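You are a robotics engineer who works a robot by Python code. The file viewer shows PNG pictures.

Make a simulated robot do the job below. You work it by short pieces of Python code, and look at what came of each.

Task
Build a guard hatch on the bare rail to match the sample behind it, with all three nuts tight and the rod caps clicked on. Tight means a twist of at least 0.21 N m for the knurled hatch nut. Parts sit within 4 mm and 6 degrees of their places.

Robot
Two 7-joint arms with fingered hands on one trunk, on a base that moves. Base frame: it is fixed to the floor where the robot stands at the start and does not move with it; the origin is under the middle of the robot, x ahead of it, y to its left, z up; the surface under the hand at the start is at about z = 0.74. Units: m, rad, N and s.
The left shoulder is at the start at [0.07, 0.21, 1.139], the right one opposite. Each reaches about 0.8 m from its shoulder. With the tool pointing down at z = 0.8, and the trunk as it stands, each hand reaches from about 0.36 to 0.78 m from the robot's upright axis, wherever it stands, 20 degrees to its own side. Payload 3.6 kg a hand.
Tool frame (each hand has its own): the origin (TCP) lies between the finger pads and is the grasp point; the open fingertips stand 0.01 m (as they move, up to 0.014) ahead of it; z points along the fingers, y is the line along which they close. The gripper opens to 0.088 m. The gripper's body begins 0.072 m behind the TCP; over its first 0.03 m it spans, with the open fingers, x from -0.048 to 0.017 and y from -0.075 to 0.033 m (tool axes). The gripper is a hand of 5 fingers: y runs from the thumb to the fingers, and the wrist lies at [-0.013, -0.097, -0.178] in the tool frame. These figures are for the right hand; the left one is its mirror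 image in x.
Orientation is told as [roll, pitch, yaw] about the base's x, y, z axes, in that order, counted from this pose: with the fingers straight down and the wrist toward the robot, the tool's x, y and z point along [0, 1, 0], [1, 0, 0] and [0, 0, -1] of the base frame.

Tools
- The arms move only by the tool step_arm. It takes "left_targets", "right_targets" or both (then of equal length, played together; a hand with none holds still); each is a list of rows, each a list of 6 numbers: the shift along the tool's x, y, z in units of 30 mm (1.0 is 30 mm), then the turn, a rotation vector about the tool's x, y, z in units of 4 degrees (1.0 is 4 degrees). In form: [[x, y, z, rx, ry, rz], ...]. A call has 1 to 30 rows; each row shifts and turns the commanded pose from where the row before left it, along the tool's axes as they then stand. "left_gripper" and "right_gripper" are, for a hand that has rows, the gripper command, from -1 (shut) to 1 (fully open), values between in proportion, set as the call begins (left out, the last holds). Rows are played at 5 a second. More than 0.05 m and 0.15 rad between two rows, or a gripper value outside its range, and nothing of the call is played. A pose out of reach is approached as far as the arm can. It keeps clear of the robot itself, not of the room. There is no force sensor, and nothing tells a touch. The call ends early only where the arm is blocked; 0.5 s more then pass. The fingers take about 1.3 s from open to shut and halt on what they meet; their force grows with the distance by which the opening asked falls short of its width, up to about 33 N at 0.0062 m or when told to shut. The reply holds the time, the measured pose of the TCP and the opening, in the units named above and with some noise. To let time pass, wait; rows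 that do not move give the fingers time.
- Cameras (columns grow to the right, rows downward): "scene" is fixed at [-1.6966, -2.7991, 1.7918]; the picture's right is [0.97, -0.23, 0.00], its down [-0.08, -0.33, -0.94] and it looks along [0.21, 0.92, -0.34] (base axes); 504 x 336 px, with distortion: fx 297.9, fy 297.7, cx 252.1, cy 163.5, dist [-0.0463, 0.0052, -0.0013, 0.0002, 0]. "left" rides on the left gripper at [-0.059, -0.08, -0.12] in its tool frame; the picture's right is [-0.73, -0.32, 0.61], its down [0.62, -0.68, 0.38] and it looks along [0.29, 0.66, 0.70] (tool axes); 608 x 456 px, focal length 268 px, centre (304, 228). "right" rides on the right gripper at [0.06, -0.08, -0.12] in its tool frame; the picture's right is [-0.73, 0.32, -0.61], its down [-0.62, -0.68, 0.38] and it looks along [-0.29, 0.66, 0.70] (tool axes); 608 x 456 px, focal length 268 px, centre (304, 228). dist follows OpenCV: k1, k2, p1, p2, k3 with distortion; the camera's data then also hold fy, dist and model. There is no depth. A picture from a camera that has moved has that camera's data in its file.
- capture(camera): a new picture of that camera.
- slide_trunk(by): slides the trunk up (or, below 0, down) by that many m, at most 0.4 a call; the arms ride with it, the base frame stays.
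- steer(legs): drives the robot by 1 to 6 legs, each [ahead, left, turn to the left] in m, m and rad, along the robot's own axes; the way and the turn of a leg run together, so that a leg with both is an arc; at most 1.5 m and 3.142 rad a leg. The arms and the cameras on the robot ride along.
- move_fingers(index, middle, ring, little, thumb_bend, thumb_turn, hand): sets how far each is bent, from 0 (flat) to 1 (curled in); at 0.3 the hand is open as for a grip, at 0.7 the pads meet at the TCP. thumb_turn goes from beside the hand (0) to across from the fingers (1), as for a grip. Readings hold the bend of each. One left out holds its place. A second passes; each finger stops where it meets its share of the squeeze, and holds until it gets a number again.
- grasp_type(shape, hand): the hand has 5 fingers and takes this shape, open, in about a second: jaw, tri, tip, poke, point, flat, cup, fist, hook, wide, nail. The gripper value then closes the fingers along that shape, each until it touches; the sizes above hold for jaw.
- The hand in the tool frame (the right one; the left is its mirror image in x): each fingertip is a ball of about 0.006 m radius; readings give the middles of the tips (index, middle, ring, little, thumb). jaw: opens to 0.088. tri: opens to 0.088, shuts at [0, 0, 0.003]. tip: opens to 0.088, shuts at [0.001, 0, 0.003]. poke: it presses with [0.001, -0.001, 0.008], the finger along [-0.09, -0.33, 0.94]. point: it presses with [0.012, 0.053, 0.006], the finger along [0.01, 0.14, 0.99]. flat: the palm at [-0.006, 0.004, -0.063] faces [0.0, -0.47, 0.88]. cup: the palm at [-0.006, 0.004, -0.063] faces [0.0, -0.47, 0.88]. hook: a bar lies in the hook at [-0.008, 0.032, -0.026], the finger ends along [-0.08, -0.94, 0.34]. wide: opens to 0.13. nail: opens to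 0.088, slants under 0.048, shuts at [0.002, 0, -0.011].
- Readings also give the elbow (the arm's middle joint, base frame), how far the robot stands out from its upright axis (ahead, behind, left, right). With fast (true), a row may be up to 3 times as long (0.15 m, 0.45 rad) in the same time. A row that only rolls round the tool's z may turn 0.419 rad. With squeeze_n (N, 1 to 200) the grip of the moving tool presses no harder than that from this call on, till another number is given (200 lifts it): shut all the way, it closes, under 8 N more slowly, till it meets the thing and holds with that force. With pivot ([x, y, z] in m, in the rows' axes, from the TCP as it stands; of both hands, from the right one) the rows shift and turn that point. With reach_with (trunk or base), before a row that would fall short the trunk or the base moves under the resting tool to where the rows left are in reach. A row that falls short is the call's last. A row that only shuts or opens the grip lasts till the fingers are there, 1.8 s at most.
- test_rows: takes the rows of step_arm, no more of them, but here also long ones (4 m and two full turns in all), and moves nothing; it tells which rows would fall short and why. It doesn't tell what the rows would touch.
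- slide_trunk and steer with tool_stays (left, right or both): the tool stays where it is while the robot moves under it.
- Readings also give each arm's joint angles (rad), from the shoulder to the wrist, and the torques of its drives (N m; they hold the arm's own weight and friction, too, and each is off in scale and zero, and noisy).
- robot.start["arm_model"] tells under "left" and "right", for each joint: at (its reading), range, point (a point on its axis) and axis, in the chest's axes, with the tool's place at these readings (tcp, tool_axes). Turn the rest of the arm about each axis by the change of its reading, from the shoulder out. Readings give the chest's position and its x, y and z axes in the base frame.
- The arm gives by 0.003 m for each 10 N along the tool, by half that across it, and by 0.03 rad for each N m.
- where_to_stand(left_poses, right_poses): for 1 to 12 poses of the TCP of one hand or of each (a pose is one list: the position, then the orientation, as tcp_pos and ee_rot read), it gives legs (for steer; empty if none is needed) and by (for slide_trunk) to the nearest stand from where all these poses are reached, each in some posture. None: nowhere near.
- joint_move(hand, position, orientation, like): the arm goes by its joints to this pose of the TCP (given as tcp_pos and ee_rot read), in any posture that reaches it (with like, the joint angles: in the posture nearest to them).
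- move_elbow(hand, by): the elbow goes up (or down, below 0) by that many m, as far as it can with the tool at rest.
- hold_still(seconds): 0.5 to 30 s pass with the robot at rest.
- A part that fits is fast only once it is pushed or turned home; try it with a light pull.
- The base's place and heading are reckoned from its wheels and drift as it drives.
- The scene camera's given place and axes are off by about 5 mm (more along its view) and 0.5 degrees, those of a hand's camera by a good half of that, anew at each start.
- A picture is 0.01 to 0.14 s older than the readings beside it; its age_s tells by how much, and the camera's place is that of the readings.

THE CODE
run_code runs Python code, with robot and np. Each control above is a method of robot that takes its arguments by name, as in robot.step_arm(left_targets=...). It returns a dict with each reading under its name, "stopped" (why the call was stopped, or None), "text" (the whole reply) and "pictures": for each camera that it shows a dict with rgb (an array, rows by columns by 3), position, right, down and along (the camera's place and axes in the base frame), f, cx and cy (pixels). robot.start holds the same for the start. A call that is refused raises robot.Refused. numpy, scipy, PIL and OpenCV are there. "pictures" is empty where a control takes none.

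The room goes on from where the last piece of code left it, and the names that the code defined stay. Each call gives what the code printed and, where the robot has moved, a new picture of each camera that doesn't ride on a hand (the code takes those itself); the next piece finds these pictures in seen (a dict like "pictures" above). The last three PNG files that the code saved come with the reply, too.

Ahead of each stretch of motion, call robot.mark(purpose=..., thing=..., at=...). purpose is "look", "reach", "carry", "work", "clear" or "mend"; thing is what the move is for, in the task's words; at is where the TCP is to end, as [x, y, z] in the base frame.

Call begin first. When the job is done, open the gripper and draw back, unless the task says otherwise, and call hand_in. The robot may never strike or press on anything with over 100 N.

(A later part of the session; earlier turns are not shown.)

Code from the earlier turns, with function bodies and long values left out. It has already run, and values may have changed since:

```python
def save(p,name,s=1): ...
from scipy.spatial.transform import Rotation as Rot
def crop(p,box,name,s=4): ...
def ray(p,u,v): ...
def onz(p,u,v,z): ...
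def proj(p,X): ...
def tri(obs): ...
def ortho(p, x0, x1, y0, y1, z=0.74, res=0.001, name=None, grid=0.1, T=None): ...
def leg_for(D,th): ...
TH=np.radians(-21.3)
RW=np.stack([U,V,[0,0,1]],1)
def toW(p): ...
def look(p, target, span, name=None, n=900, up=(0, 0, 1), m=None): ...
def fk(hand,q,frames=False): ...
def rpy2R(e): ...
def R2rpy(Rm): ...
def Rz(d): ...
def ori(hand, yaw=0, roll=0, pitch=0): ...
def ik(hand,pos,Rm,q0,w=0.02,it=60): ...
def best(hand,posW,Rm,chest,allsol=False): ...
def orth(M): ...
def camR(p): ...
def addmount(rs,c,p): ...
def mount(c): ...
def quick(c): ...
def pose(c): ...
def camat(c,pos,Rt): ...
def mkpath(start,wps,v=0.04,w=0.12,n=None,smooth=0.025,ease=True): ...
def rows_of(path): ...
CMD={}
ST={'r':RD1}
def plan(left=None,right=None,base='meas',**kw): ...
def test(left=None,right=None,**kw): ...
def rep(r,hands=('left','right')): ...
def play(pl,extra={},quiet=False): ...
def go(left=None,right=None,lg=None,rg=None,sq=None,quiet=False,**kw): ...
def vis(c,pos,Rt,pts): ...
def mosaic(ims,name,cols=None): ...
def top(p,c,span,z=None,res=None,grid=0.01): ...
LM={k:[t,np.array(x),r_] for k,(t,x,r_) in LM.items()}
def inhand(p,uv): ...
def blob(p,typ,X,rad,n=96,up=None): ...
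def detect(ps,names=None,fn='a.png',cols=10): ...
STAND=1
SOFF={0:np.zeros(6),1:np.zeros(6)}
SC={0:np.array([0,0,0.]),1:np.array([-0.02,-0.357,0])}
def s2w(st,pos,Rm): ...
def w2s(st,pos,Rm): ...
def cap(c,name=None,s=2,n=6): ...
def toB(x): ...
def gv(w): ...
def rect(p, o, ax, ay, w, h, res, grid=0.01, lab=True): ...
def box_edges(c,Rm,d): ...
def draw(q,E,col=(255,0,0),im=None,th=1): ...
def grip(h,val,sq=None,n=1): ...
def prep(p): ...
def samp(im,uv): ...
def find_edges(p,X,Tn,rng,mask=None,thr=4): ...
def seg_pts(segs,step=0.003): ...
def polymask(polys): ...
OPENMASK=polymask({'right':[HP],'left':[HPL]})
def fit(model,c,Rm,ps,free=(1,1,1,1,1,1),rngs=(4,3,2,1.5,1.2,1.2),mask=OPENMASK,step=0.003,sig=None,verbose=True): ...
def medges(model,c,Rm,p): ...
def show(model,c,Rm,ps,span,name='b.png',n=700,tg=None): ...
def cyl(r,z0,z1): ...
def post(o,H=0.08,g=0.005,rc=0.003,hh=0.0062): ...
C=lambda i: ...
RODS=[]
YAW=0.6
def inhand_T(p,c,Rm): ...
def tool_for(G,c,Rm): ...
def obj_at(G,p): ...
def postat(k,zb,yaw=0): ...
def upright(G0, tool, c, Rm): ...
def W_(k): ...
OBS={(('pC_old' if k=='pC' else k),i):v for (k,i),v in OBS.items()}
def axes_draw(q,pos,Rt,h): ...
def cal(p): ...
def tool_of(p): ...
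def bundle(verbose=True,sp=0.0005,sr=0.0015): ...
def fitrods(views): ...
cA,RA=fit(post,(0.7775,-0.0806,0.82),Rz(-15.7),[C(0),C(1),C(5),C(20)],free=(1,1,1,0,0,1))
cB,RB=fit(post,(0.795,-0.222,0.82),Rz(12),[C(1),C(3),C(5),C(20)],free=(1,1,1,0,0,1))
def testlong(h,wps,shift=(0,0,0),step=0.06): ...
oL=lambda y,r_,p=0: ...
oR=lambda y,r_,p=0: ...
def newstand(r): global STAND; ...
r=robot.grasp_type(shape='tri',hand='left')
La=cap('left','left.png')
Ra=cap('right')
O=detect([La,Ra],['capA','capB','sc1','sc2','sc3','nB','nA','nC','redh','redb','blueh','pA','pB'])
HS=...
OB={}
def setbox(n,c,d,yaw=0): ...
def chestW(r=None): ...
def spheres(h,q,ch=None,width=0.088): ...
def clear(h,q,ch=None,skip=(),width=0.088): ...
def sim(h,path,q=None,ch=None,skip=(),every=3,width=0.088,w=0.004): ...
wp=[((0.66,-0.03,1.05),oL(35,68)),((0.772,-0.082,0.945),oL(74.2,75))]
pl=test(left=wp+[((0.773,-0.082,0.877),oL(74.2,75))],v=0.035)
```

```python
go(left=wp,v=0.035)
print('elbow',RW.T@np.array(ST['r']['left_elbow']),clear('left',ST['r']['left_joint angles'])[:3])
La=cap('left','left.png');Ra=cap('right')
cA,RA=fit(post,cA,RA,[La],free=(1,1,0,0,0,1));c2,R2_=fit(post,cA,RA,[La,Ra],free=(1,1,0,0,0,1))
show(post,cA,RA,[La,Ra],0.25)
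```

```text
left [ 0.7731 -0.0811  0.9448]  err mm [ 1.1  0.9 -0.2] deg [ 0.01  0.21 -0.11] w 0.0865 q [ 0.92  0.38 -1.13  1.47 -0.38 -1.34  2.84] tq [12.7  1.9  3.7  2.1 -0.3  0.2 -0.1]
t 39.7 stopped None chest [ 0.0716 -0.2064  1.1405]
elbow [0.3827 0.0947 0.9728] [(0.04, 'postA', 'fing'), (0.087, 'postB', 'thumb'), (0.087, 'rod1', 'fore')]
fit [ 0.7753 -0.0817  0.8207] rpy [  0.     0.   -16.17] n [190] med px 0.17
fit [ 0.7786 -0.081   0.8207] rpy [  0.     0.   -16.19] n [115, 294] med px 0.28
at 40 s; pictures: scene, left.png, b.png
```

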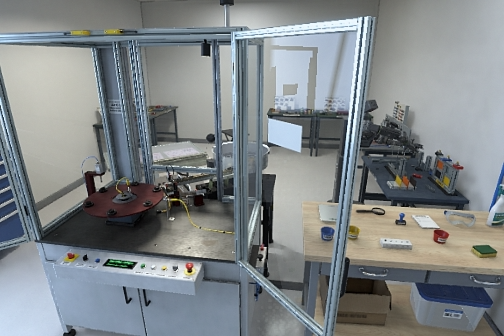

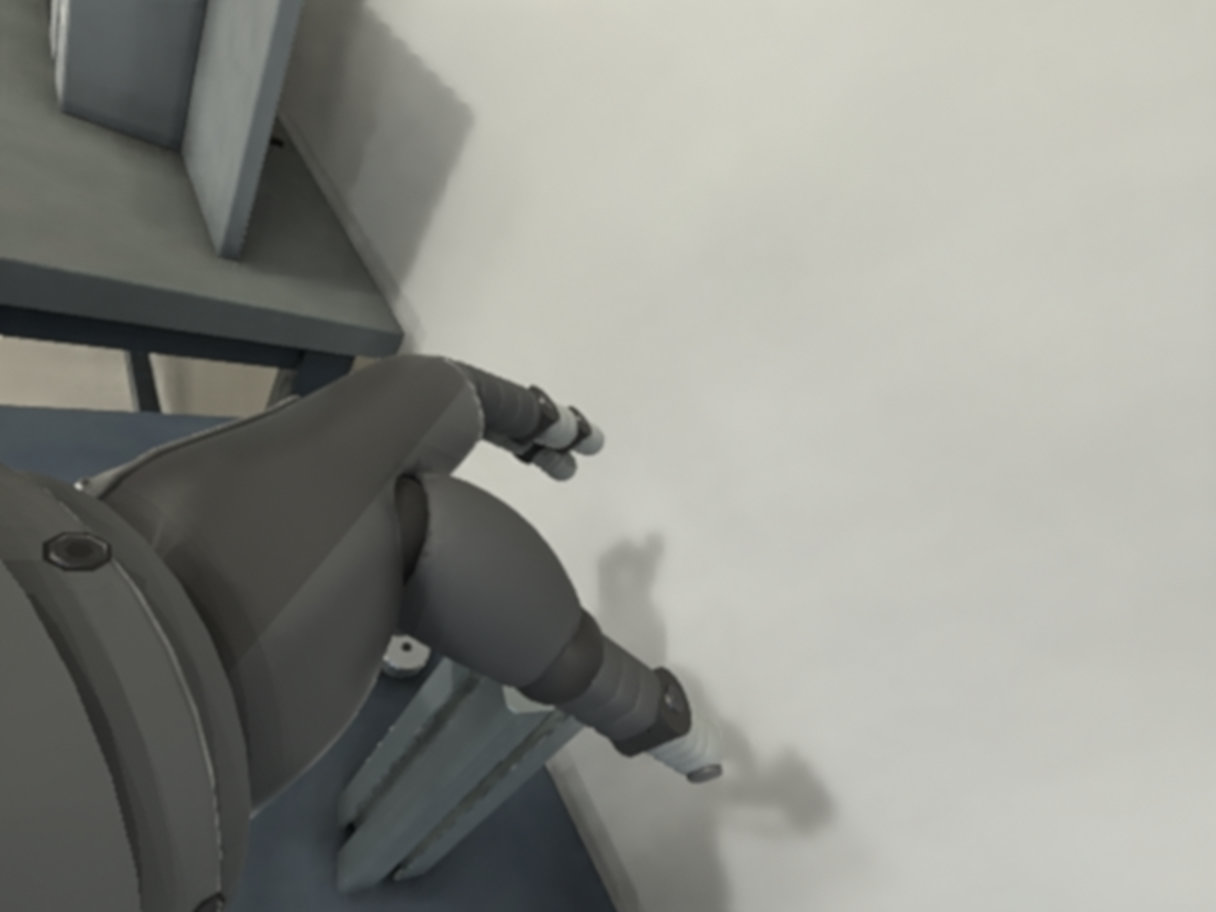

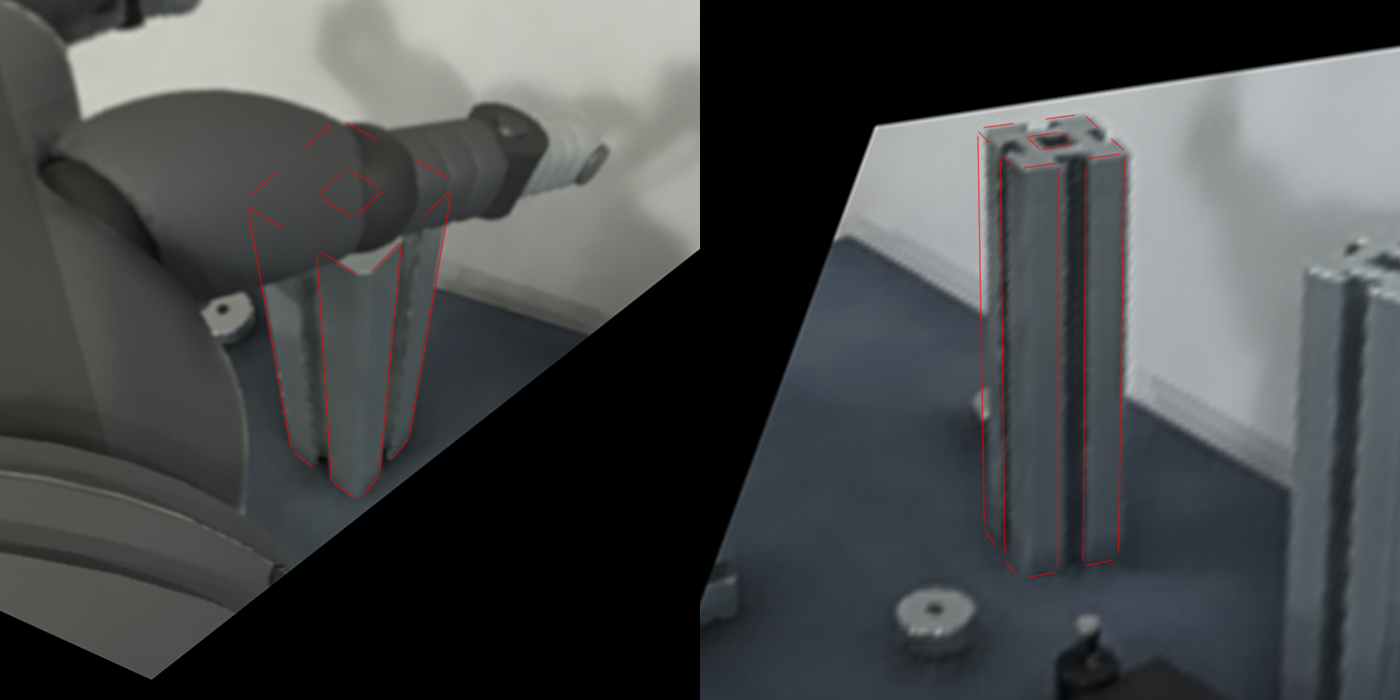

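```python
a_=Rz(-16.2)[:,0];Rg=oL(73.8,75)
go(left=[(np.r_[cA[:2],0.877]-0.0028*a_,Rg)],v=0.02)
grip('left',-1,25)
La=cap('left')
cp,Rp=fit(post,cA,RA,[La]);G=inhand_T(La,cp,Rp);print(G[0])
show(post,cp,Rp,[La],0.25)
p0,R0_=pose('left');OB.pop('postA')
G=inhand_T(La,cp,Rz(Rot.from_matrix(Rp).as_euler('xyz',degrees=True)[2]+90))
hov=tool_for(G,(RODS[1][0],RODS[1][1],1.024+0.022+0.08),Rz(YAW))
wp=[(p0+[0,0,0.04],R0_,0.015),((0.73,-0.09,1.03),Rz(-25)@R0_),((0.62,-0.19,1.17),Rz(-60)@R0_),((0.52,-0.31,hov[0][2]+0.004),hov[1]),hov]
pl=test(left=wp,v=0.03,w=0.1);sim('left',pl['left']);
```

```text
left [ 0.7723 -0.08    0.8771]  err mm [-0.3  0.9  0.1] deg [ 0.03 -0.31  0.28] w 0.0865 q [ 0.7   0.26 -0.91  1.32 -0.65 -1.16  2.83] tq [11.7  0.6  3.   2.7 -0.4  0.2 -0.1]
t 41.2 stopped None chest [ 0.0705 -0.2056  1.1404]
left [ 0.7723 -0.0806  0.877 ]  err mm [-0.3  0.3 -0. ] deg [ 0.03 -0.31  0.29] w 0.0328 q [ 0.7   0.25 -0.91  1.32 -0.65 -1.16  2.83] tq [12.2  1.3  2.9  2.8 -0.3 -0.1 -0.2]
t 43.7 stopped None chest [ 0.0707 -0.2058  1.1404]
[[-0.0065, 0.0205, 0.0027], [0.0078, 0.0236, 0.0027], [0.0214, -0.006, -0.0489], [0.0302, -0.0066, -0.0537], [-0.0002, -0.0219, 0.0016]] [0.56, 0.55, 0.97, 0.98, 0.55, 1.0]
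fit [ 0.775  -0.0815  0.8197] rpy [ -0.41  -0.69 -18.9 ] n [163] med px 0.21
[ 0.0547 -0.0003  0.0173]
24 rows; every row is in reach
left fingertips at the last pose, as now bent (base frame): [[0.31, -0.49, 1.191], [0.313, -0.487, 1.177], [0.302, -0.427, 1.177], [0.303, -0.42, 1.17], [0.27, -0.474, 1.185]]
0 [ 0.772 -0.081  0.877] q [ 0.67  0.21 -0.84  1.29 -0.7  -1.11  2.8 ] err 0.000 elbow [0.34 0.05 0.91] (0.074, 'postB', 'thumb')
3 [ 0.771 -0.081  0.911] q [ 0.6   0.14 -0.64  1.39 -0.74 -1.08  2.59] err 0.000 elbow [0.33 0.03 0.9 ] (0.07, 'rod1', 'fore')
6 [ 0.749 -0.086  0.979] q [ 0.55  0.22 -0.51  1.7  -0.42 -1.    2.2 ] err 0.000 elbow [0.32 0.06 0.9 ] (0.087, 'toprail', 'fore')
9 [ 0.714 -0.105  1.049] q [ 0.62  0.35 -0.46  1.92  0.03 -1.04  1.93] err 0.000 elbow [0.33 0.1  0.92] (0.117, 'rod1', 'fore')
12 [ 0.668 -0.147  1.109] q [ 0.73  0.41 -0.47  2.04  0.38 -1.11  1.81] err 0.000 elbow [0.35 0.12 0.94] (0.14, 'rod1', 'fore')
15 [ 0.62  -0.192  1.164] q [ 0.89  0.43 -0.51  2.08  0.69 -1.15  1.75] err 0.000 elbow [0.38 0.12 0.98] (0.161, 'other', 'fore')
18 [ 0.566 -0.255  1.179] q [ 0.99  0.37 -0.65  2.18  0.66 -1.21  1.9 ] err 0.000 elbow [0.4 0.1 1. ] (0.144, 'rod1', 'fore')
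21 [ 0.505 -0.314  1.186] q [ 1.1   0.28 -0.82  2.26  0.58 -1.28  2.08] err 0.000 elbow [0.42 0.07 1.02] (0.124, 'rod1', 'fore')
24 [ 0.446 -0.342  1.183] q [ 1.22  0.23 -0.98  2.37  0.47 -1.41  2.33] err 0.000 elbow [0.43 0.05 1.05] (0.124, 'rod1', 'fore')
worst [((0.07, 'fore', 3), 'rod1'), ((0.074, 'kn', 0), 'toprail'), ((0.074, 'thumb', 0), 'postB'), ((0.087, 'fing', 0), 'wall')]
at 44 s; pictures: scene, b.png
```

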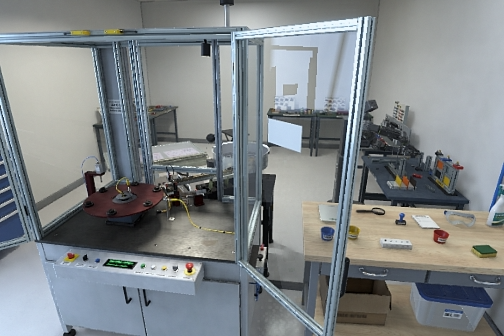

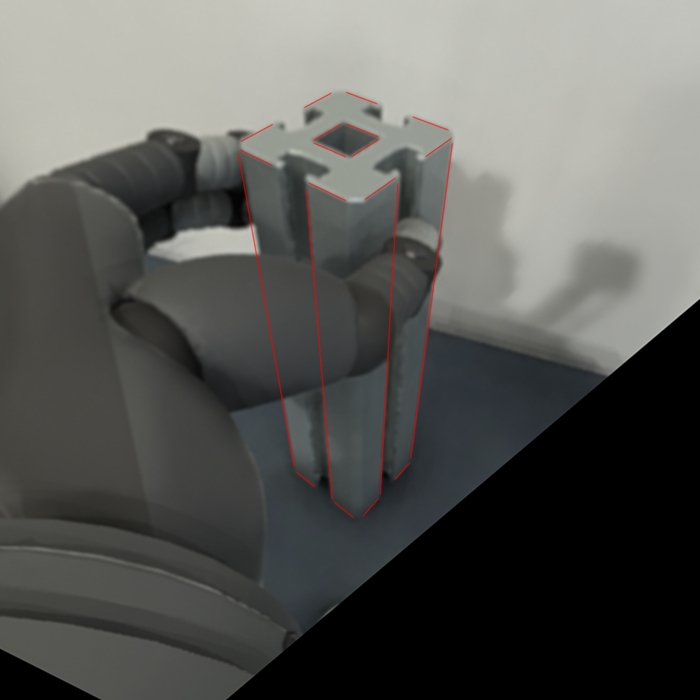

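```python
robot.mark(purpose='carry',thing='post',at=toB(hov[0]-[0,0,0.258]))
play(pl)
print('elbow',RW.T@np.array(ST['r']['left_elbow']),clear('left',ST['r']['left_joint angles'])[:3])
La=cap('left');Ra=cap('right')
c,Rm=obj_at(G,La);print(c)
cp,Rp=fit(post,c,Rm,[La]);print('bottom',cp-Rp[:,2]*0.08,RODS[1])
rr,_=fit(cyl(0.003,0.81,1.0),RODS[1],np.eye(3),[La],free=(1,1,0,0,0,0),sig=[0.001]*6,rngs=(3,2,1.5))
c2,R2_=fit(post,cp,Rp,[Ra],sig=[.002]*3+[.02]*3);print('bottom',c2-R2_[:,2]*0.08)
r2,_=fit(cyl(0.003,0.81,1.015),RODS[1],np.eye(3),[Ra],free=(1,1,0,0,0,0),sig=[0.001]*6,rngs=(3,2,1.5))
show(post,cp,Rp,[La,Ra],0.34,n=800,tg=cp-[0,0,0.06])
```

```text
left [ 0.4452 -0.3415  1.1849]  err mm [-0.9  0.1  1.7] deg [ 0.13  0.36 -0.29] w 0.0288 q [ 1.37  0.31 -1.09  2.39  0.52 -1.34  2.48] tq [11.1  0.4  4.2 -1.  -0.6  0.6 -0. ]
t 49.1 stopped None chest [ 0.0713 -0.2058  1.1422]
elbow [0.4371 0.079  1.0961] [(0.146, 'rod1', 'fore'), (0.151, 'rod2', 'fing'), (0.224, 'rod3', 'fing')]
[ 0.4448 -0.3442  1.1277]
fit [ 0.4467 -0.3465  1.1254] rpy [0.42 0.82 0.09] n [71] med px 0.31
bottom [ 0.4456 -0.3459  1.0454] [ 0.4461 -0.3445  0.    ]
fit [ 0.4461 -0.3438  0.    ] rpy [0. 0. 0.] n [72] med px 0.32
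fit [ 0.4467 -0.3465  1.1254] rpy [0.42 0.82 0.09] n [0] med px 0.0
bottom [ 0.4456 -0.3459  1.0454]
fit [ 0.4472 -0.3445  0.    ] rpy [0. 0. 0.] n [29] med px 0.17
at 49 s; pictures: scene, b.png
```

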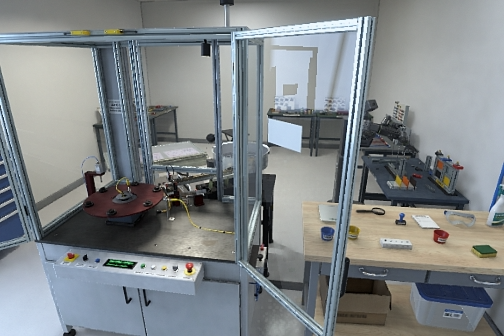

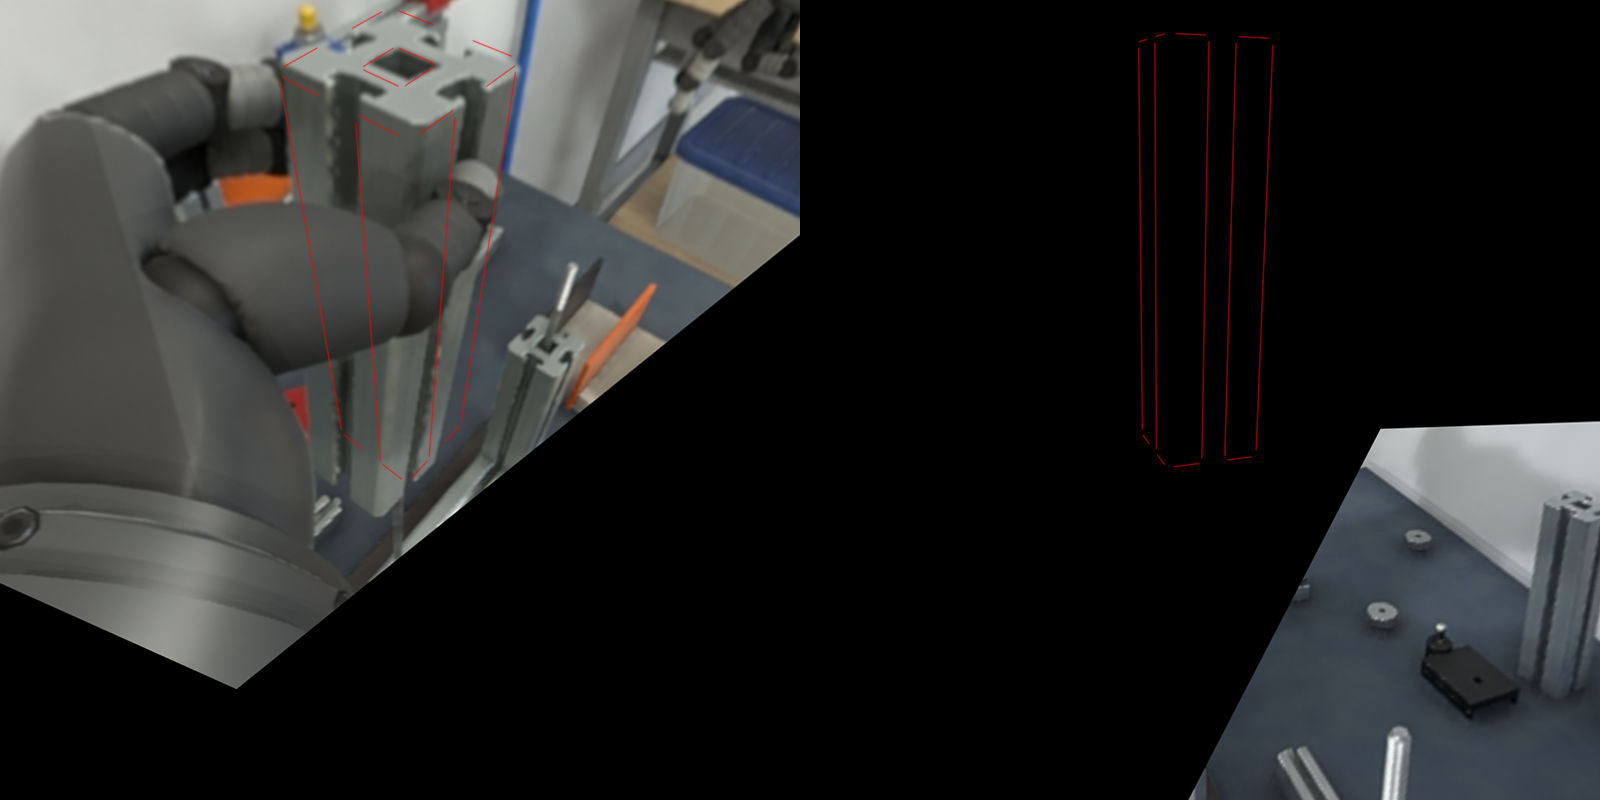

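```python
def score(model,c,Rm,ps,mask=OPENMASK,rng=1.0):
    s=0
    for p in ps:
        X,T=seg_pts(model(Rm.T@(p['position']-c)),0.003)
        if len(X)==0: continue
        Xw=X@Rm.T+c;f,nrm,ok,w=find_edges(p,Xw,T@Rm.T,rng,mask);s+=(w*ok*np.exp(-((proj(p,Xw)-f)**2).sum(1)/0.5)).sum()
    return s
def multifit(model,c,Rm,ps,pivot,rots,shifts=((0,0,0),),**kw):
    out=[]
    for rv in rots:
        for sh in shifts:
            Q=Rot.from_rotvec(np.radians(rv)).as_matrix();c1,R1_=fit(model,pivot+Q@(c-pivot)+np.array(sh),Q@Rm,ps,verbose=False,**kw)
            out.append((score(model,c1,R1_,ps,kw.get('mask',OPENMASK)),c1,R1_))
    out.sort(key=lambda t:-t[0])
    for s,c1,R1_ in out[:3]: print('score %.1f'%s,c1,np.round(Rot.from_matrix(R1_).as_euler('xyz',degrees=True),2))
    return out[0][1],out[0][2]
tp=tool_of(La)[0]
cp,Rp=multifit(post,c,Rm,[La],tp,[(a,b,0) for a in(4,8,12,16) for b in(-3,0,3)])
print('bottom',cp-Rp[:,2]*0.08,'top',cp+Rp[:,2]*0.08,tp,ST['r']['left_fingertips'])
show(post,cp,Rp,[La],0.3,n=900,tg=cp-[0,0,0.02])
```

```text
score 116.4 [ 0.4437 -0.3343  1.1281] [8.09 0.89 1.71]
score 116.3 [ 0.4437 -0.3343  1.1281] [8.1  0.89 1.72]
score 116.2 [ 0.4437 -0.3343  1.1281] [8.1  0.89 1.71]
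bottom [ 0.4421 -0.3231  1.0489] top [ 0.4453 -0.3456  1.2073] [ 0.4452 -0.3415  1.1849] [[-0.0065, 0.0206, 0.0028], [0.0084, 0.0206, 0.0027], [0.0218, -0.0044, -0.0548], [0.0308, -0.0048, -0.0592], [-0.0002, -0.0219, 0.0016]]
at 49 s; pictures: b.png
```

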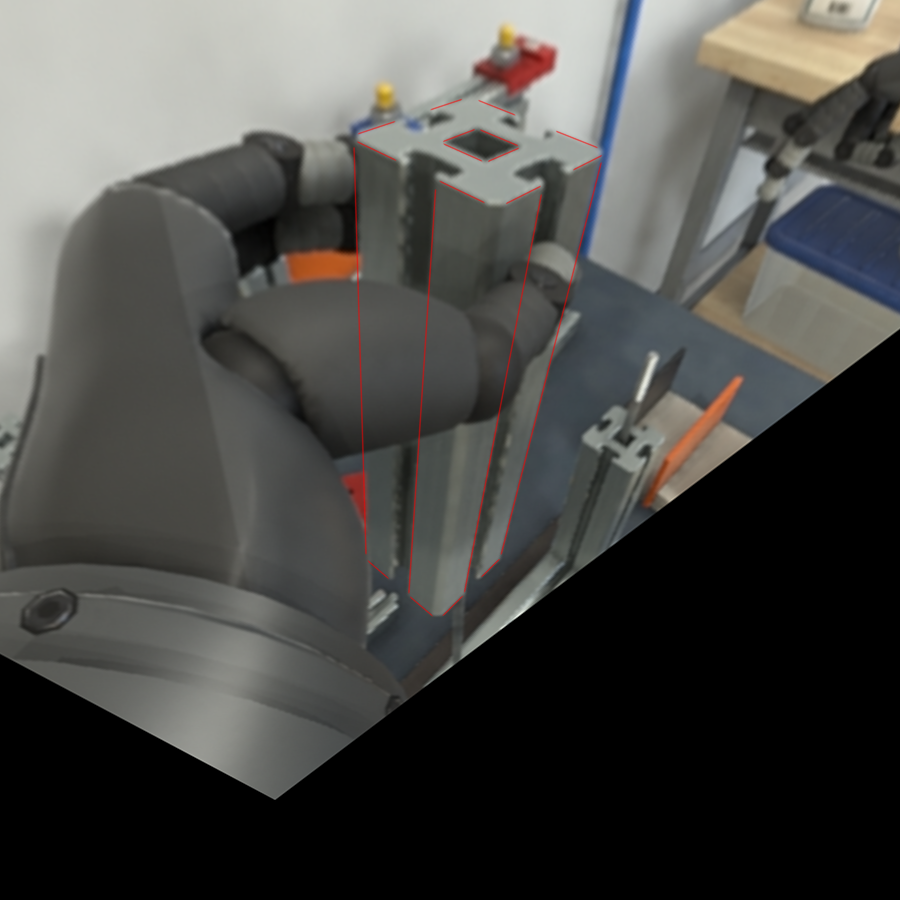

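```python
G=inhand_T(La,cp,Rp)
pl=test(left=[postat(1,1.04),postat(1,0.93),postat(1,0.787)],v=0.02);sim('left',pl['left']);
go(left=[postat(1,1.04)],v=0.008,w=0.04)
La=cap('left')
c,Rm=obj_at(G,La);print(c)
cp,Rp=multifit(post,c,Rm,[La],tool_of(La)[0],[(a,0,0) for a in(-3,0,3)]);print('bottom',cp-Rp[:,2]*0.08,RODS[1])
rr,_=fit(cyl(0.003,0.81,1.0),RODS[1],np.eye(3),[La],free=(1,1,0,0,0,0),sig=[0.001]*6,rngs=(3,2,1.5))
show(post,cp,Rp,[La],0.3,n=800,tg=cp-[0,0,0.04])
```

```text
16 rows; every row is in reach
left fingertips at the last pose, as now bent (base frame): [[0.311, -0.492, 0.93], [0.313, -0.491, 0.916], [0.308, -0.427, 0.909], [0.309, -0.422, 0.9], [0.272, -0.477, 0.924]]
0 [ 0.445 -0.342  1.185] q [ 1.37  0.31 -1.1   2.38  0.52 -1.34  2.48] err 0.000 elbow [0.44 0.07 1.09] (0.144, 'rod1', 'fore')
3 [ 0.446 -0.343  1.156] q [ 1.12  0.32 -1.12  2.41  0.25 -1.2   2.47] err 0.000 elbow [0.41 0.08 1.02] (0.104, 'rod1', 'fore')
6 [ 0.447 -0.344  1.101] q [ 0.88  0.33 -1.13  2.4   0.09 -1.1   2.36] err 0.000 elbow [0.38 0.08 0.96] (0.067, 'rod1', 'ring')
9 [ 0.447 -0.344  1.044] q [ 0.64  0.35 -1.13  2.36 -0.05 -0.94  2.25] err 0.000 elbow [0.33 0.09 0.91] (0.035, 'rod1', 'ring')
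12 [ 0.447 -0.344  0.986] q [ 0.43  0.37 -1.1   2.27 -0.15 -0.75  2.17] err 0.000 elbow [0.28 0.09 0.88] (0.031, 'rod1', 'ring')
15 [ 0.447 -0.344  0.931] q [ 0.27  0.36 -1.06  2.15 -0.22 -0.55  2.1 ] err 0.000 elbow [0.23 0.09 0.86] (0.031, 'rod1', 'ring')
16 [ 0.447 -0.344  0.924] q [ 0.24  0.35 -1.04  2.13 -0.21 -0.53  2.08] err 0.000 elbow [0.22 0.09 0.86] (0.031, 'rod1', 'ring')
worst [((0.031, 'ring', 10), 'rod1'), ((0.036, 'fing', 10), 'rod2'), ((0.064, 'fore', 16), 'toprail'), ((0.071, 'fore', 16), 'table')]
left [ 0.4474 -0.3435  1.176 ]  err mm [ 0.9  0.1 -1.3] deg [ 0.09 -0.15  0.13] w 0.0286 q [ 1.25  0.34 -1.12  2.41  0.32 -1.22  2.54] tq [10.6  1.1  4.4  0.2 -0.5  0.7 -0. ]
t 50.9 stopped None chest [ 0.0721 -0.2064  1.1414]
[ 0.4471 -0.3443  1.1187]
score 113.5 [ 0.4457 -0.3412  1.1193] [1.04 0.16 1.92]
score 112.5 [ 0.4472 -0.344   1.1185] [ 0.41 -0.17  0.75]
score 112.5 [ 0.4472 -0.344   1.1185] [ 0.41 -0.17  0.76]
bottom [ 0.4454 -0.3398  1.0393] [ 0.4461 -0.3445  0.    ]
fit [ 0.4461 -0.3428  0.    ] rpy [0. 0. 0.] n [49] med px 0.18
at 51 s; pictures: scene, b.png
```

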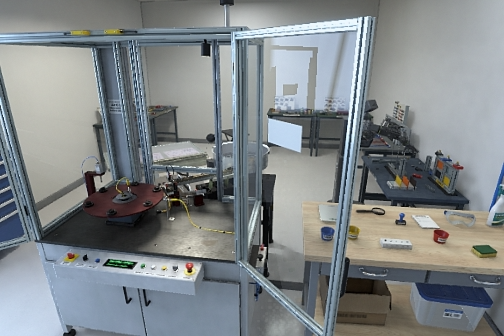

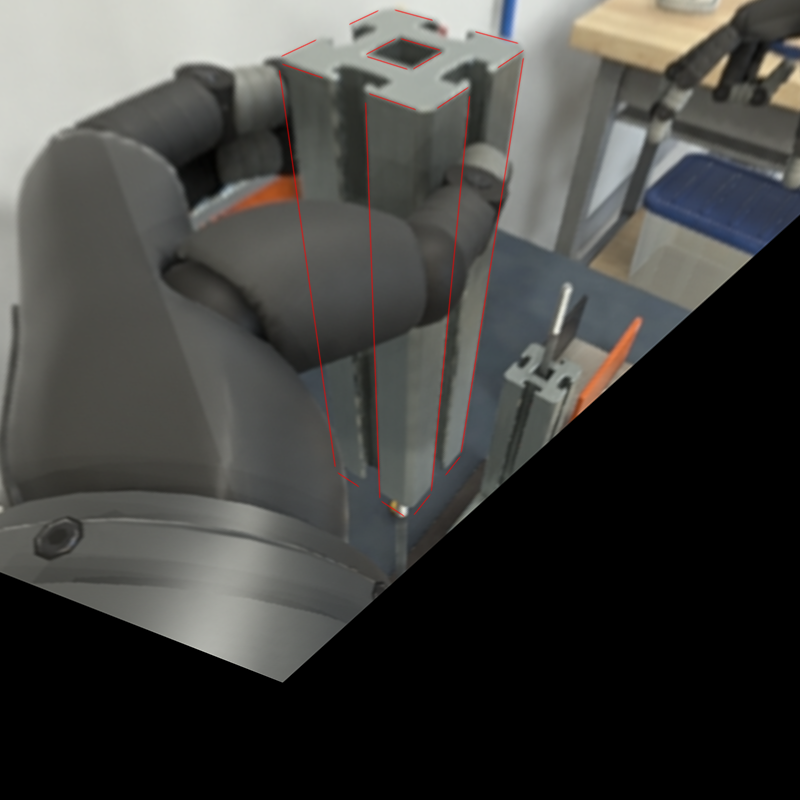

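```python
c1,R1_=cp,Rp;c2,R2_=fit(post,c,Rm,[La],rngs=(2,1.5,1.2,1.2))
ims=[]
for cc,RR in[(c1,R1_),(c2,R2_)]:
    for tg,sp in[(c+[0,0,0.078],0.075),(c-[0,0,0.075],0.075)]:
        q=look(La,tg,sp,n=550);im=draw(q,medges(post,cc,RR,La));ims.append((im*0.6+q['rgb']*0.4).astype(np.uint8))
mosaic(ims,'b.png',2);print(c2-R2_[:,2]*0.08)
```

```text
fit [ 0.4472 -0.344   1.1185] rpy [ 0.41 -0.17  0.76] n [170] med px 0.21
[ 0.4474 -0.3434  1.0385]
at 51 s; pictures: b.png
```

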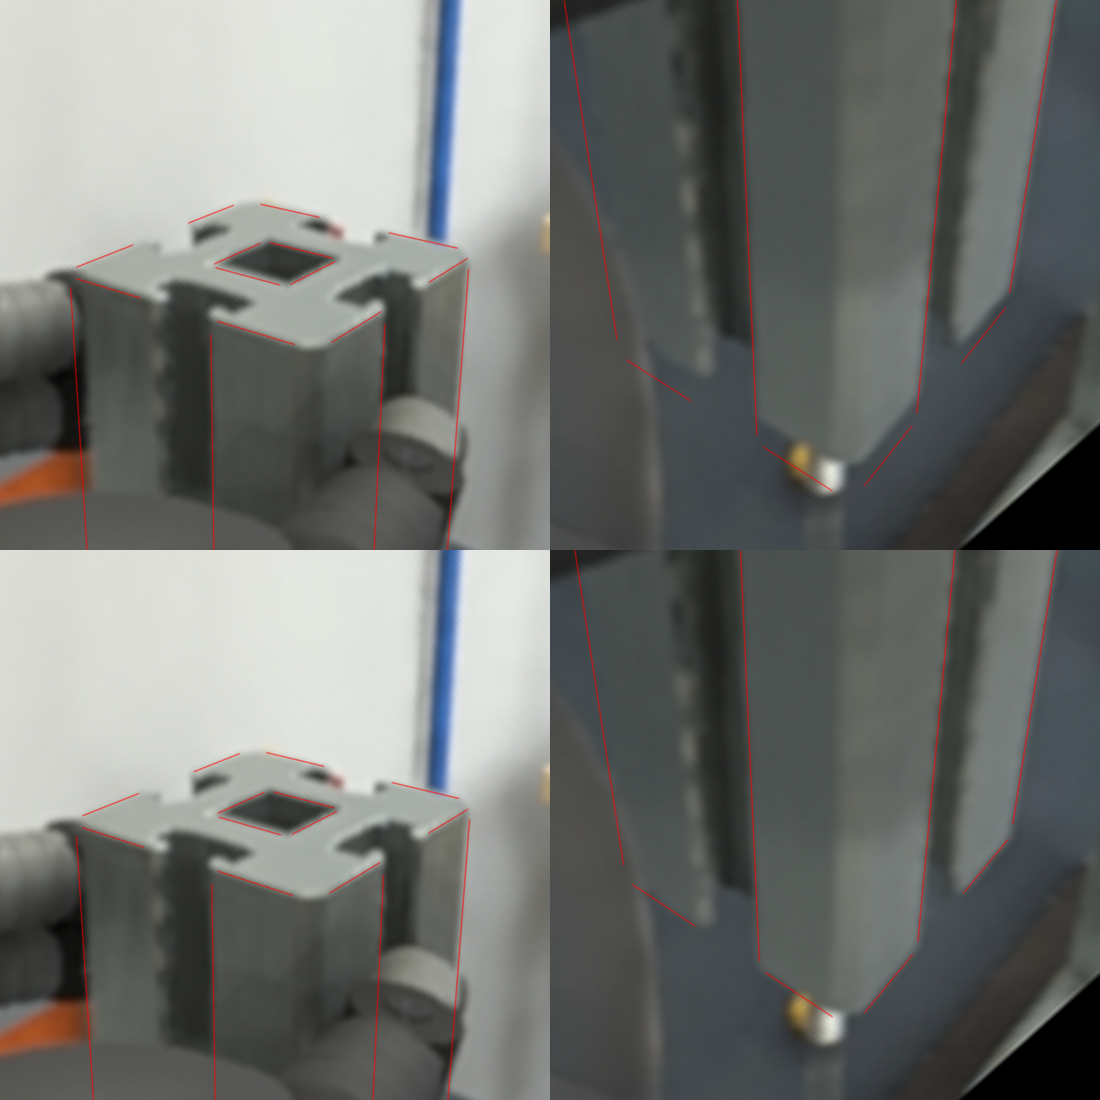

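```python
def seg_pts(segs,step=0.003):
    X=[];T=[]
    for a,b in segs:
        a=np.array(a,float);b=np.array(b,float);l=np.linalg.norm(b-a);n=max(2,int(l/step*(1.7 if l<0.03 else 0.7)))
        for k in range(n): X.append(a+(b-a)*(k+0.5)/n);T.append((b-a)/l)
    return np.array(X).reshape(-1,3),np.array(T).reshape(-1,3)
cp,Rp=c2,R2_;G=inhand_T(La,cp,Rp);p0,R0_=pose('left')
go(left=[(p0+[-0.0012,-0.0003,-0.005],R0_,0.004),(p0+[-0.0012,-0.0003,-0.034],R0_,0.007)],smooth=0)
La=cap('left');c,Rm=obj_at(G,La);cp,Rp=fit(post,c,Rm,[La],rngs=(2,1.5,1.2,1.2));b=cp-Rp[:,2]*0.08;print('pred',c,'bottom',b)
if abs(cp[2]-c[2])<0.002 and b[2]<1.009:
    G=inhand_T(La,cp,Rp);p0,R0_=pose('left');mid=(b+cp)/2;yw=Rot.from_matrix(Rp).as_euler('xyz',degrees=True)[2]
    go(left=[(p0+np.array([RODS[1][0]-mid[0],RODS[1][1]-mid[1],0.812-b[2]]),Rz(YAW-yw)@R0_)],v=0.015)
    print('elbow',RW.T@np.array(ST['r']['left_elbow']),clear('left',ST['r']['left_joint angles'])[:3])
    La=cap('left');Ra=cap('right');c,Rm=obj_at(G,La);cp,Rp=fit(post,c,Rm,[La],rngs=(2,1.5,1.2,1.2));print('bottom',cp-Rp[:,2]*0.08,'top',cp+Rp[:,2]*0.08,RODS[1])
    c2,R2_=fit(post,cp,Rp,[La,Ra]);print('bottom',c2-R2_[:,2]*0.08)
show(post,cp,Rp,[La,Ra],0.3,n=700)
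```

```text
left [ 0.4463 -0.3448  1.1422]  err mm [ 0.2 -1.   0.2] deg [-0.02  0.07 -0.02] w 0.0285 q [ 1.16  0.36 -1.19  2.42  0.2  -1.18  2.55] tq [10.2  1.   4.4  0.7 -0.6  0.8 -0.1]
t 52.8 stopped None chest [ 0.072  -0.2064  1.141 ]
fit [ 0.4466 -0.3446  1.0852] rpy [ 0.37 -1.14  0.36] n [163] med px 0.2
pred [ 0.4461 -0.3453  1.0847] bottom [ 0.4482 -0.3441  1.0052]
left [ 0.4463 -0.345   0.95  ]  err mm [ 1.2 -0.   1. ] deg [-0.03 -0.18  0.18] w 0.0285 q [ 0.62  0.46 -1.37  2.2  -0.44 -0.74  2.6 ] tq [ 7.1 -0.8  3.6  3.4 -0.3  0.9 -0.1]
t 56.4 stopped None chest [ 0.0713 -0.206   1.1417]
elbow [0.3108 0.1167 0.9111] [(0.034, 'rod1', 'ring'), (0.035, 'rod2', 'fing'), (0.102, 'toprail', 'fore')]
fit [ 0.4463 -0.3443  0.8936] rpy [-0.04 -1.18  1.25] n [172] med px 0.24
bottom [ 0.4479 -0.3443  0.8136] top [ 0.4446 -0.3443  0.9736] [ 0.4461 -0.3445  0.    ]
fit [ 0.4465 -0.3446  0.8934] rpy [ 0.02 -1.13  1.25] n [174, 34] med px 0.24
bottom [ 0.4481 -0.3445  0.8134]
at 56 s; pictures: scene, b.png
```

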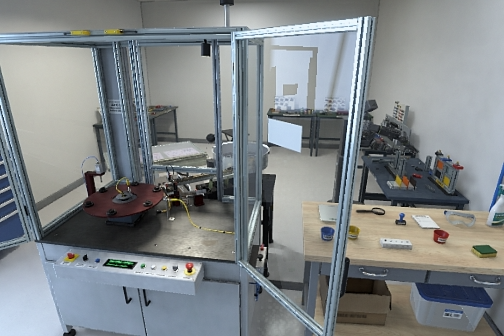

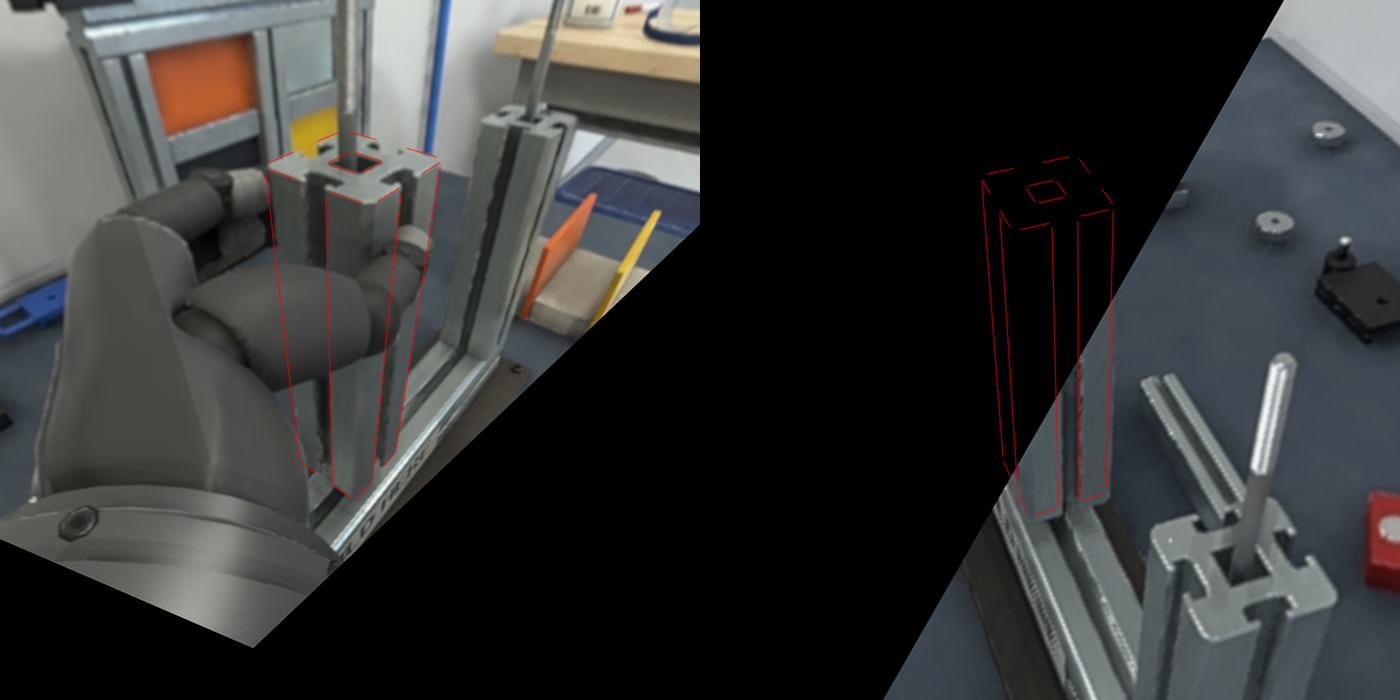

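```python
G=inhand_T(La,cp,Rp)
go(left=[postat(1,0.803),postat(1,0.7872)],v=0.004,smooth=0)
La=cap('left');Ra=cap('right');c,Rm=obj_at(G,La);print(c);cp,Rp=fit(post,c,Rm,[La],rngs=(2,1.5,1.2,1.2));print('bottom',cp-Rp[:,2]*0.08,'top',cp+Rp[:,2]*0.08,RODS[1])
mosaic([look(La,(RODS[1][0],RODS[1][1],0.79),0.1,n=600)['rgb'],look(Ra,(RODS[1][0],RODS[1][1],0.79),0.1,n=600)['rgb']],'a.png')
```

```text
left [ 0.446  -0.3456  0.925 ]  err mm [-1.3 -0.4  1.5] deg [-0.4  -0.24  0.05] w 0.0284 q [ 0.52  0.46 -1.32  2.14 -0.48 -0.64  2.58] tq [ 5.   1.6  1.7  1.5  0.2  0.  -0.2]
t 58.5 stopped None chest [ 0.0705 -0.2053  1.1423]
[ 0.4451 -0.3453  0.8687]
fit [ 0.4457 -0.3451  0.8687] rpy [ 0.73 -0.36  0.14] n [173] med px 0.27
bottom [ 0.4462 -0.3441  0.7887] top [ 0.4452 -0.3461  0.9487] [ 0.4461 -0.3445  0.    ]
at 58 s; pictures: scene, a.png
```

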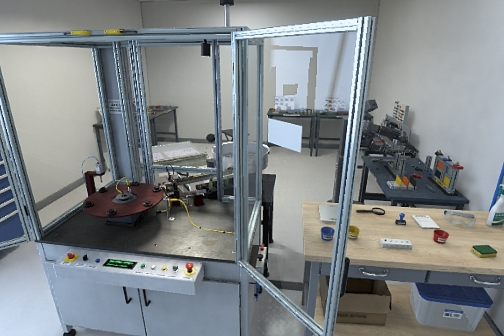

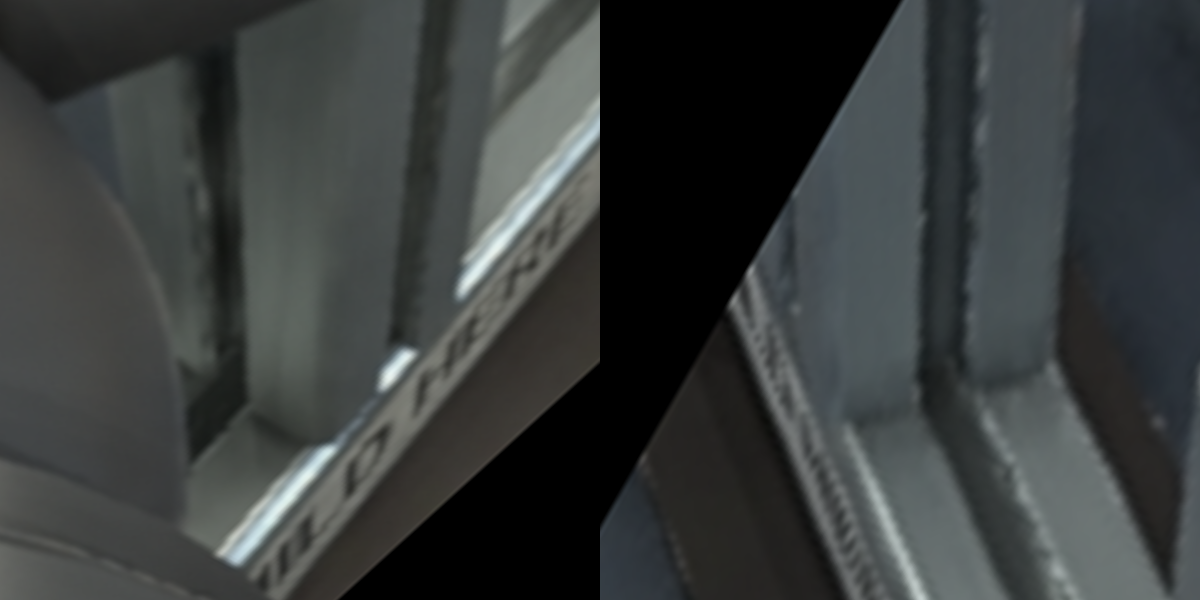

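```python
setbox('post2',(RODS[1][0],RODS[1][1],0.868),(0.04,0.04,0.16))
robot.mark(purpose='clear',thing='post',at=toB((0.45,-0.33,1.09)))
grip('left',0.8)
p0,R0_=pose('left');Rg=oL(12.5,82)
wp=[(p0+[0,0.012,0.06],R0_,0.02),(p0+[0.005,0.02,0.18],R0_),((0.62,-0.23,1.11),oL(8,80)),((0.78,-0.222,1.0),Rg),((0.795,-0.221,0.945),Rg)]
pl=test(left=wp+[((0.795,-0.221,0.877),Rg)],v=0.035);sim('left',pl['left'],width=0.08);
```

```text
left [ 0.4474 -0.345   0.925 ]  err mm [0.1 0.2 1.5] deg [-0.2  -0.07  0.12] w 0.0796 q [ 0.52  0.46 -1.32  2.14 -0.48 -0.64  2.58] tq [ 7.   0.7  2.7  2.8 -0.1  0.4 -0.1]
t 60.1 stopped None chest [ 0.0713 -0.2062  1.1415]
[[-0.0071, 0.0443, 0.0031], [0.0069, 0.0459, 0.003], [0.0214, -0.0052, -0.0475], [0.0306, -0.006, -0.0527], [-0.0001, -0.0465, 0.002]] [0.34, 0.34, 0.96, 0.97, 0.33, 0.98]
23 rows; every row is in reach
left fingertips at the last pose, as now bent (base frame): [[0.704, -0.506, 0.884], [0.705, -0.504, 0.869], [0.662, -0.444, 0.862], [0.662, -0.438, 0.853], [0.613, -0.489, 0.876]]
0 [ 0.447 -0.345  0.925] q [ 0.49  0.44 -1.28  2.13 -0.44 -0.62  2.52] err 0.000 elbow [0.28 0.11 0.89] (0.015, 'post2', 'thumb')
3 [ 0.447 -0.336  0.969] q [ 0.48  0.44 -1.18  2.25 -0.23 -0.71  2.32] err 0.000 elbow [0.28 0.11 0.89] (0.019, 'post2', 'fing')
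6 [ 0.451 -0.328  1.058] q [ 0.63  0.37 -1.05  2.4   0.06 -0.97  2.19] err 0.000 elbow [0.33 0.09 0.91] (0.034, 'rod1', 'ring')
9 [ 0.501 -0.297  1.106] q [ 0.77  0.42 -0.88  2.34  0.33 -1.    2.12] err 0.000 elbow [0.36 0.11 0.95] (0.052, 'rod1', 'ring')
12 [ 0.591 -0.247  1.109] q [ 0.87  0.54 -0.81  2.11  0.57 -0.8   1.98] err 0.000 elbow [0.36 0.15 0.98] (0.091, 'rod1', 'ring')
15 [ 0.678 -0.227  1.07 ] q [ 0.91  0.52 -0.86  1.77  0.69 -0.56  1.8 ] err 0.000 elbow [0.37 0.14 0.99] (0.12, 'rod1', 'fore')
18 [ 0.761 -0.223  1.011] q [ 1.03  0.42 -1.05  1.31  0.93 -0.23  1.58] err 0.000 elbow [0.4  0.11 1.  ] (0.067, 'wall', 'fing')
21 [ 0.794 -0.221  0.92 ] q [ 1.26  0.29 -1.74  0.87  1.21  0.29  1.75] err 0.000 elbow [0.43 0.06 1.04] (0.018, 'postB', 'fing')
23 [ 0.795 -0.221  0.877] q [ 1.2   0.18 -1.82  0.66  1.11  0.41  1.91] err 0.000 elbow [0.42 0.03 1.02] (0.015, 'postB', 'thumb')
worst [((0.015, 'fing', 22), 'postB'), ((0.015, 'thumb', 0), 'post2'), ((0.026, 'ring', 5), 'rod1'), ((0.032, 'thumb', 0), 'rod2')]
at 60 s; pictures: scene
```

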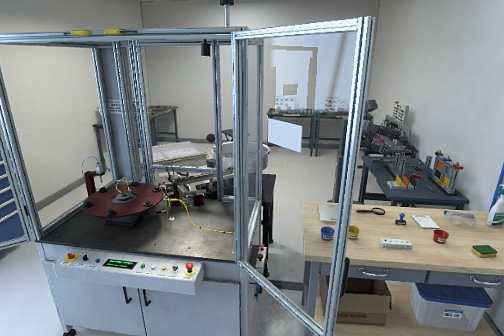

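```python
robot.mark(purpose='reach',thing='last post',at=toB((0.795,-0.221,0.877)))
go(left=wp,v=0.035)
print('elbow',RW.T@np.array(ST['r']['left_elbow']),clear('left',ST['r']['left_joint angles'])[:3])
La=cap('left','left.png');Ra=cap('right','right.png')
cB,RB=fit(post,cB,RB,[La],free=(1,1,0,0,0,1))
c2,R2_=fit(post,(RODS[1][0],RODS[1][1],0.868),Rz(0.5),[La,Ra],free=(1,1,1,0,0,1))
show(post,cB,RB,[La],0.25)
```

```text
left [ 0.7947 -0.2226  0.9432]  err mm [-0.3 -1.6 -1.8] deg [-0.1  -0.05 -0.33] w 0.0795 q [ 1.16  0.33 -1.41  0.96  0.59  0.12  2.13] tq [14.8  1.   4.   0.7  0.2  0.6 -0.1]
t 64.9 stopped None chest [ 0.0728 -0.206   1.1408]
elbow [0.4151 0.0783 1.0246] [(0.031, 'wall', 'fing'), (0.038, 'postB', 'fing'), (0.131, 'toprail', 'wrist')]
fit [ 0.7947 -0.222   0.8205] rpy [ 0.    0.   12.32] n [143] med px 0.19
fit [ 0.4455 -0.3469  0.8686] rpy [0.   0.   2.32] n [0, 83] med px 0.1
at 65 s; pictures: scene, left.png, right.png, b.png
```

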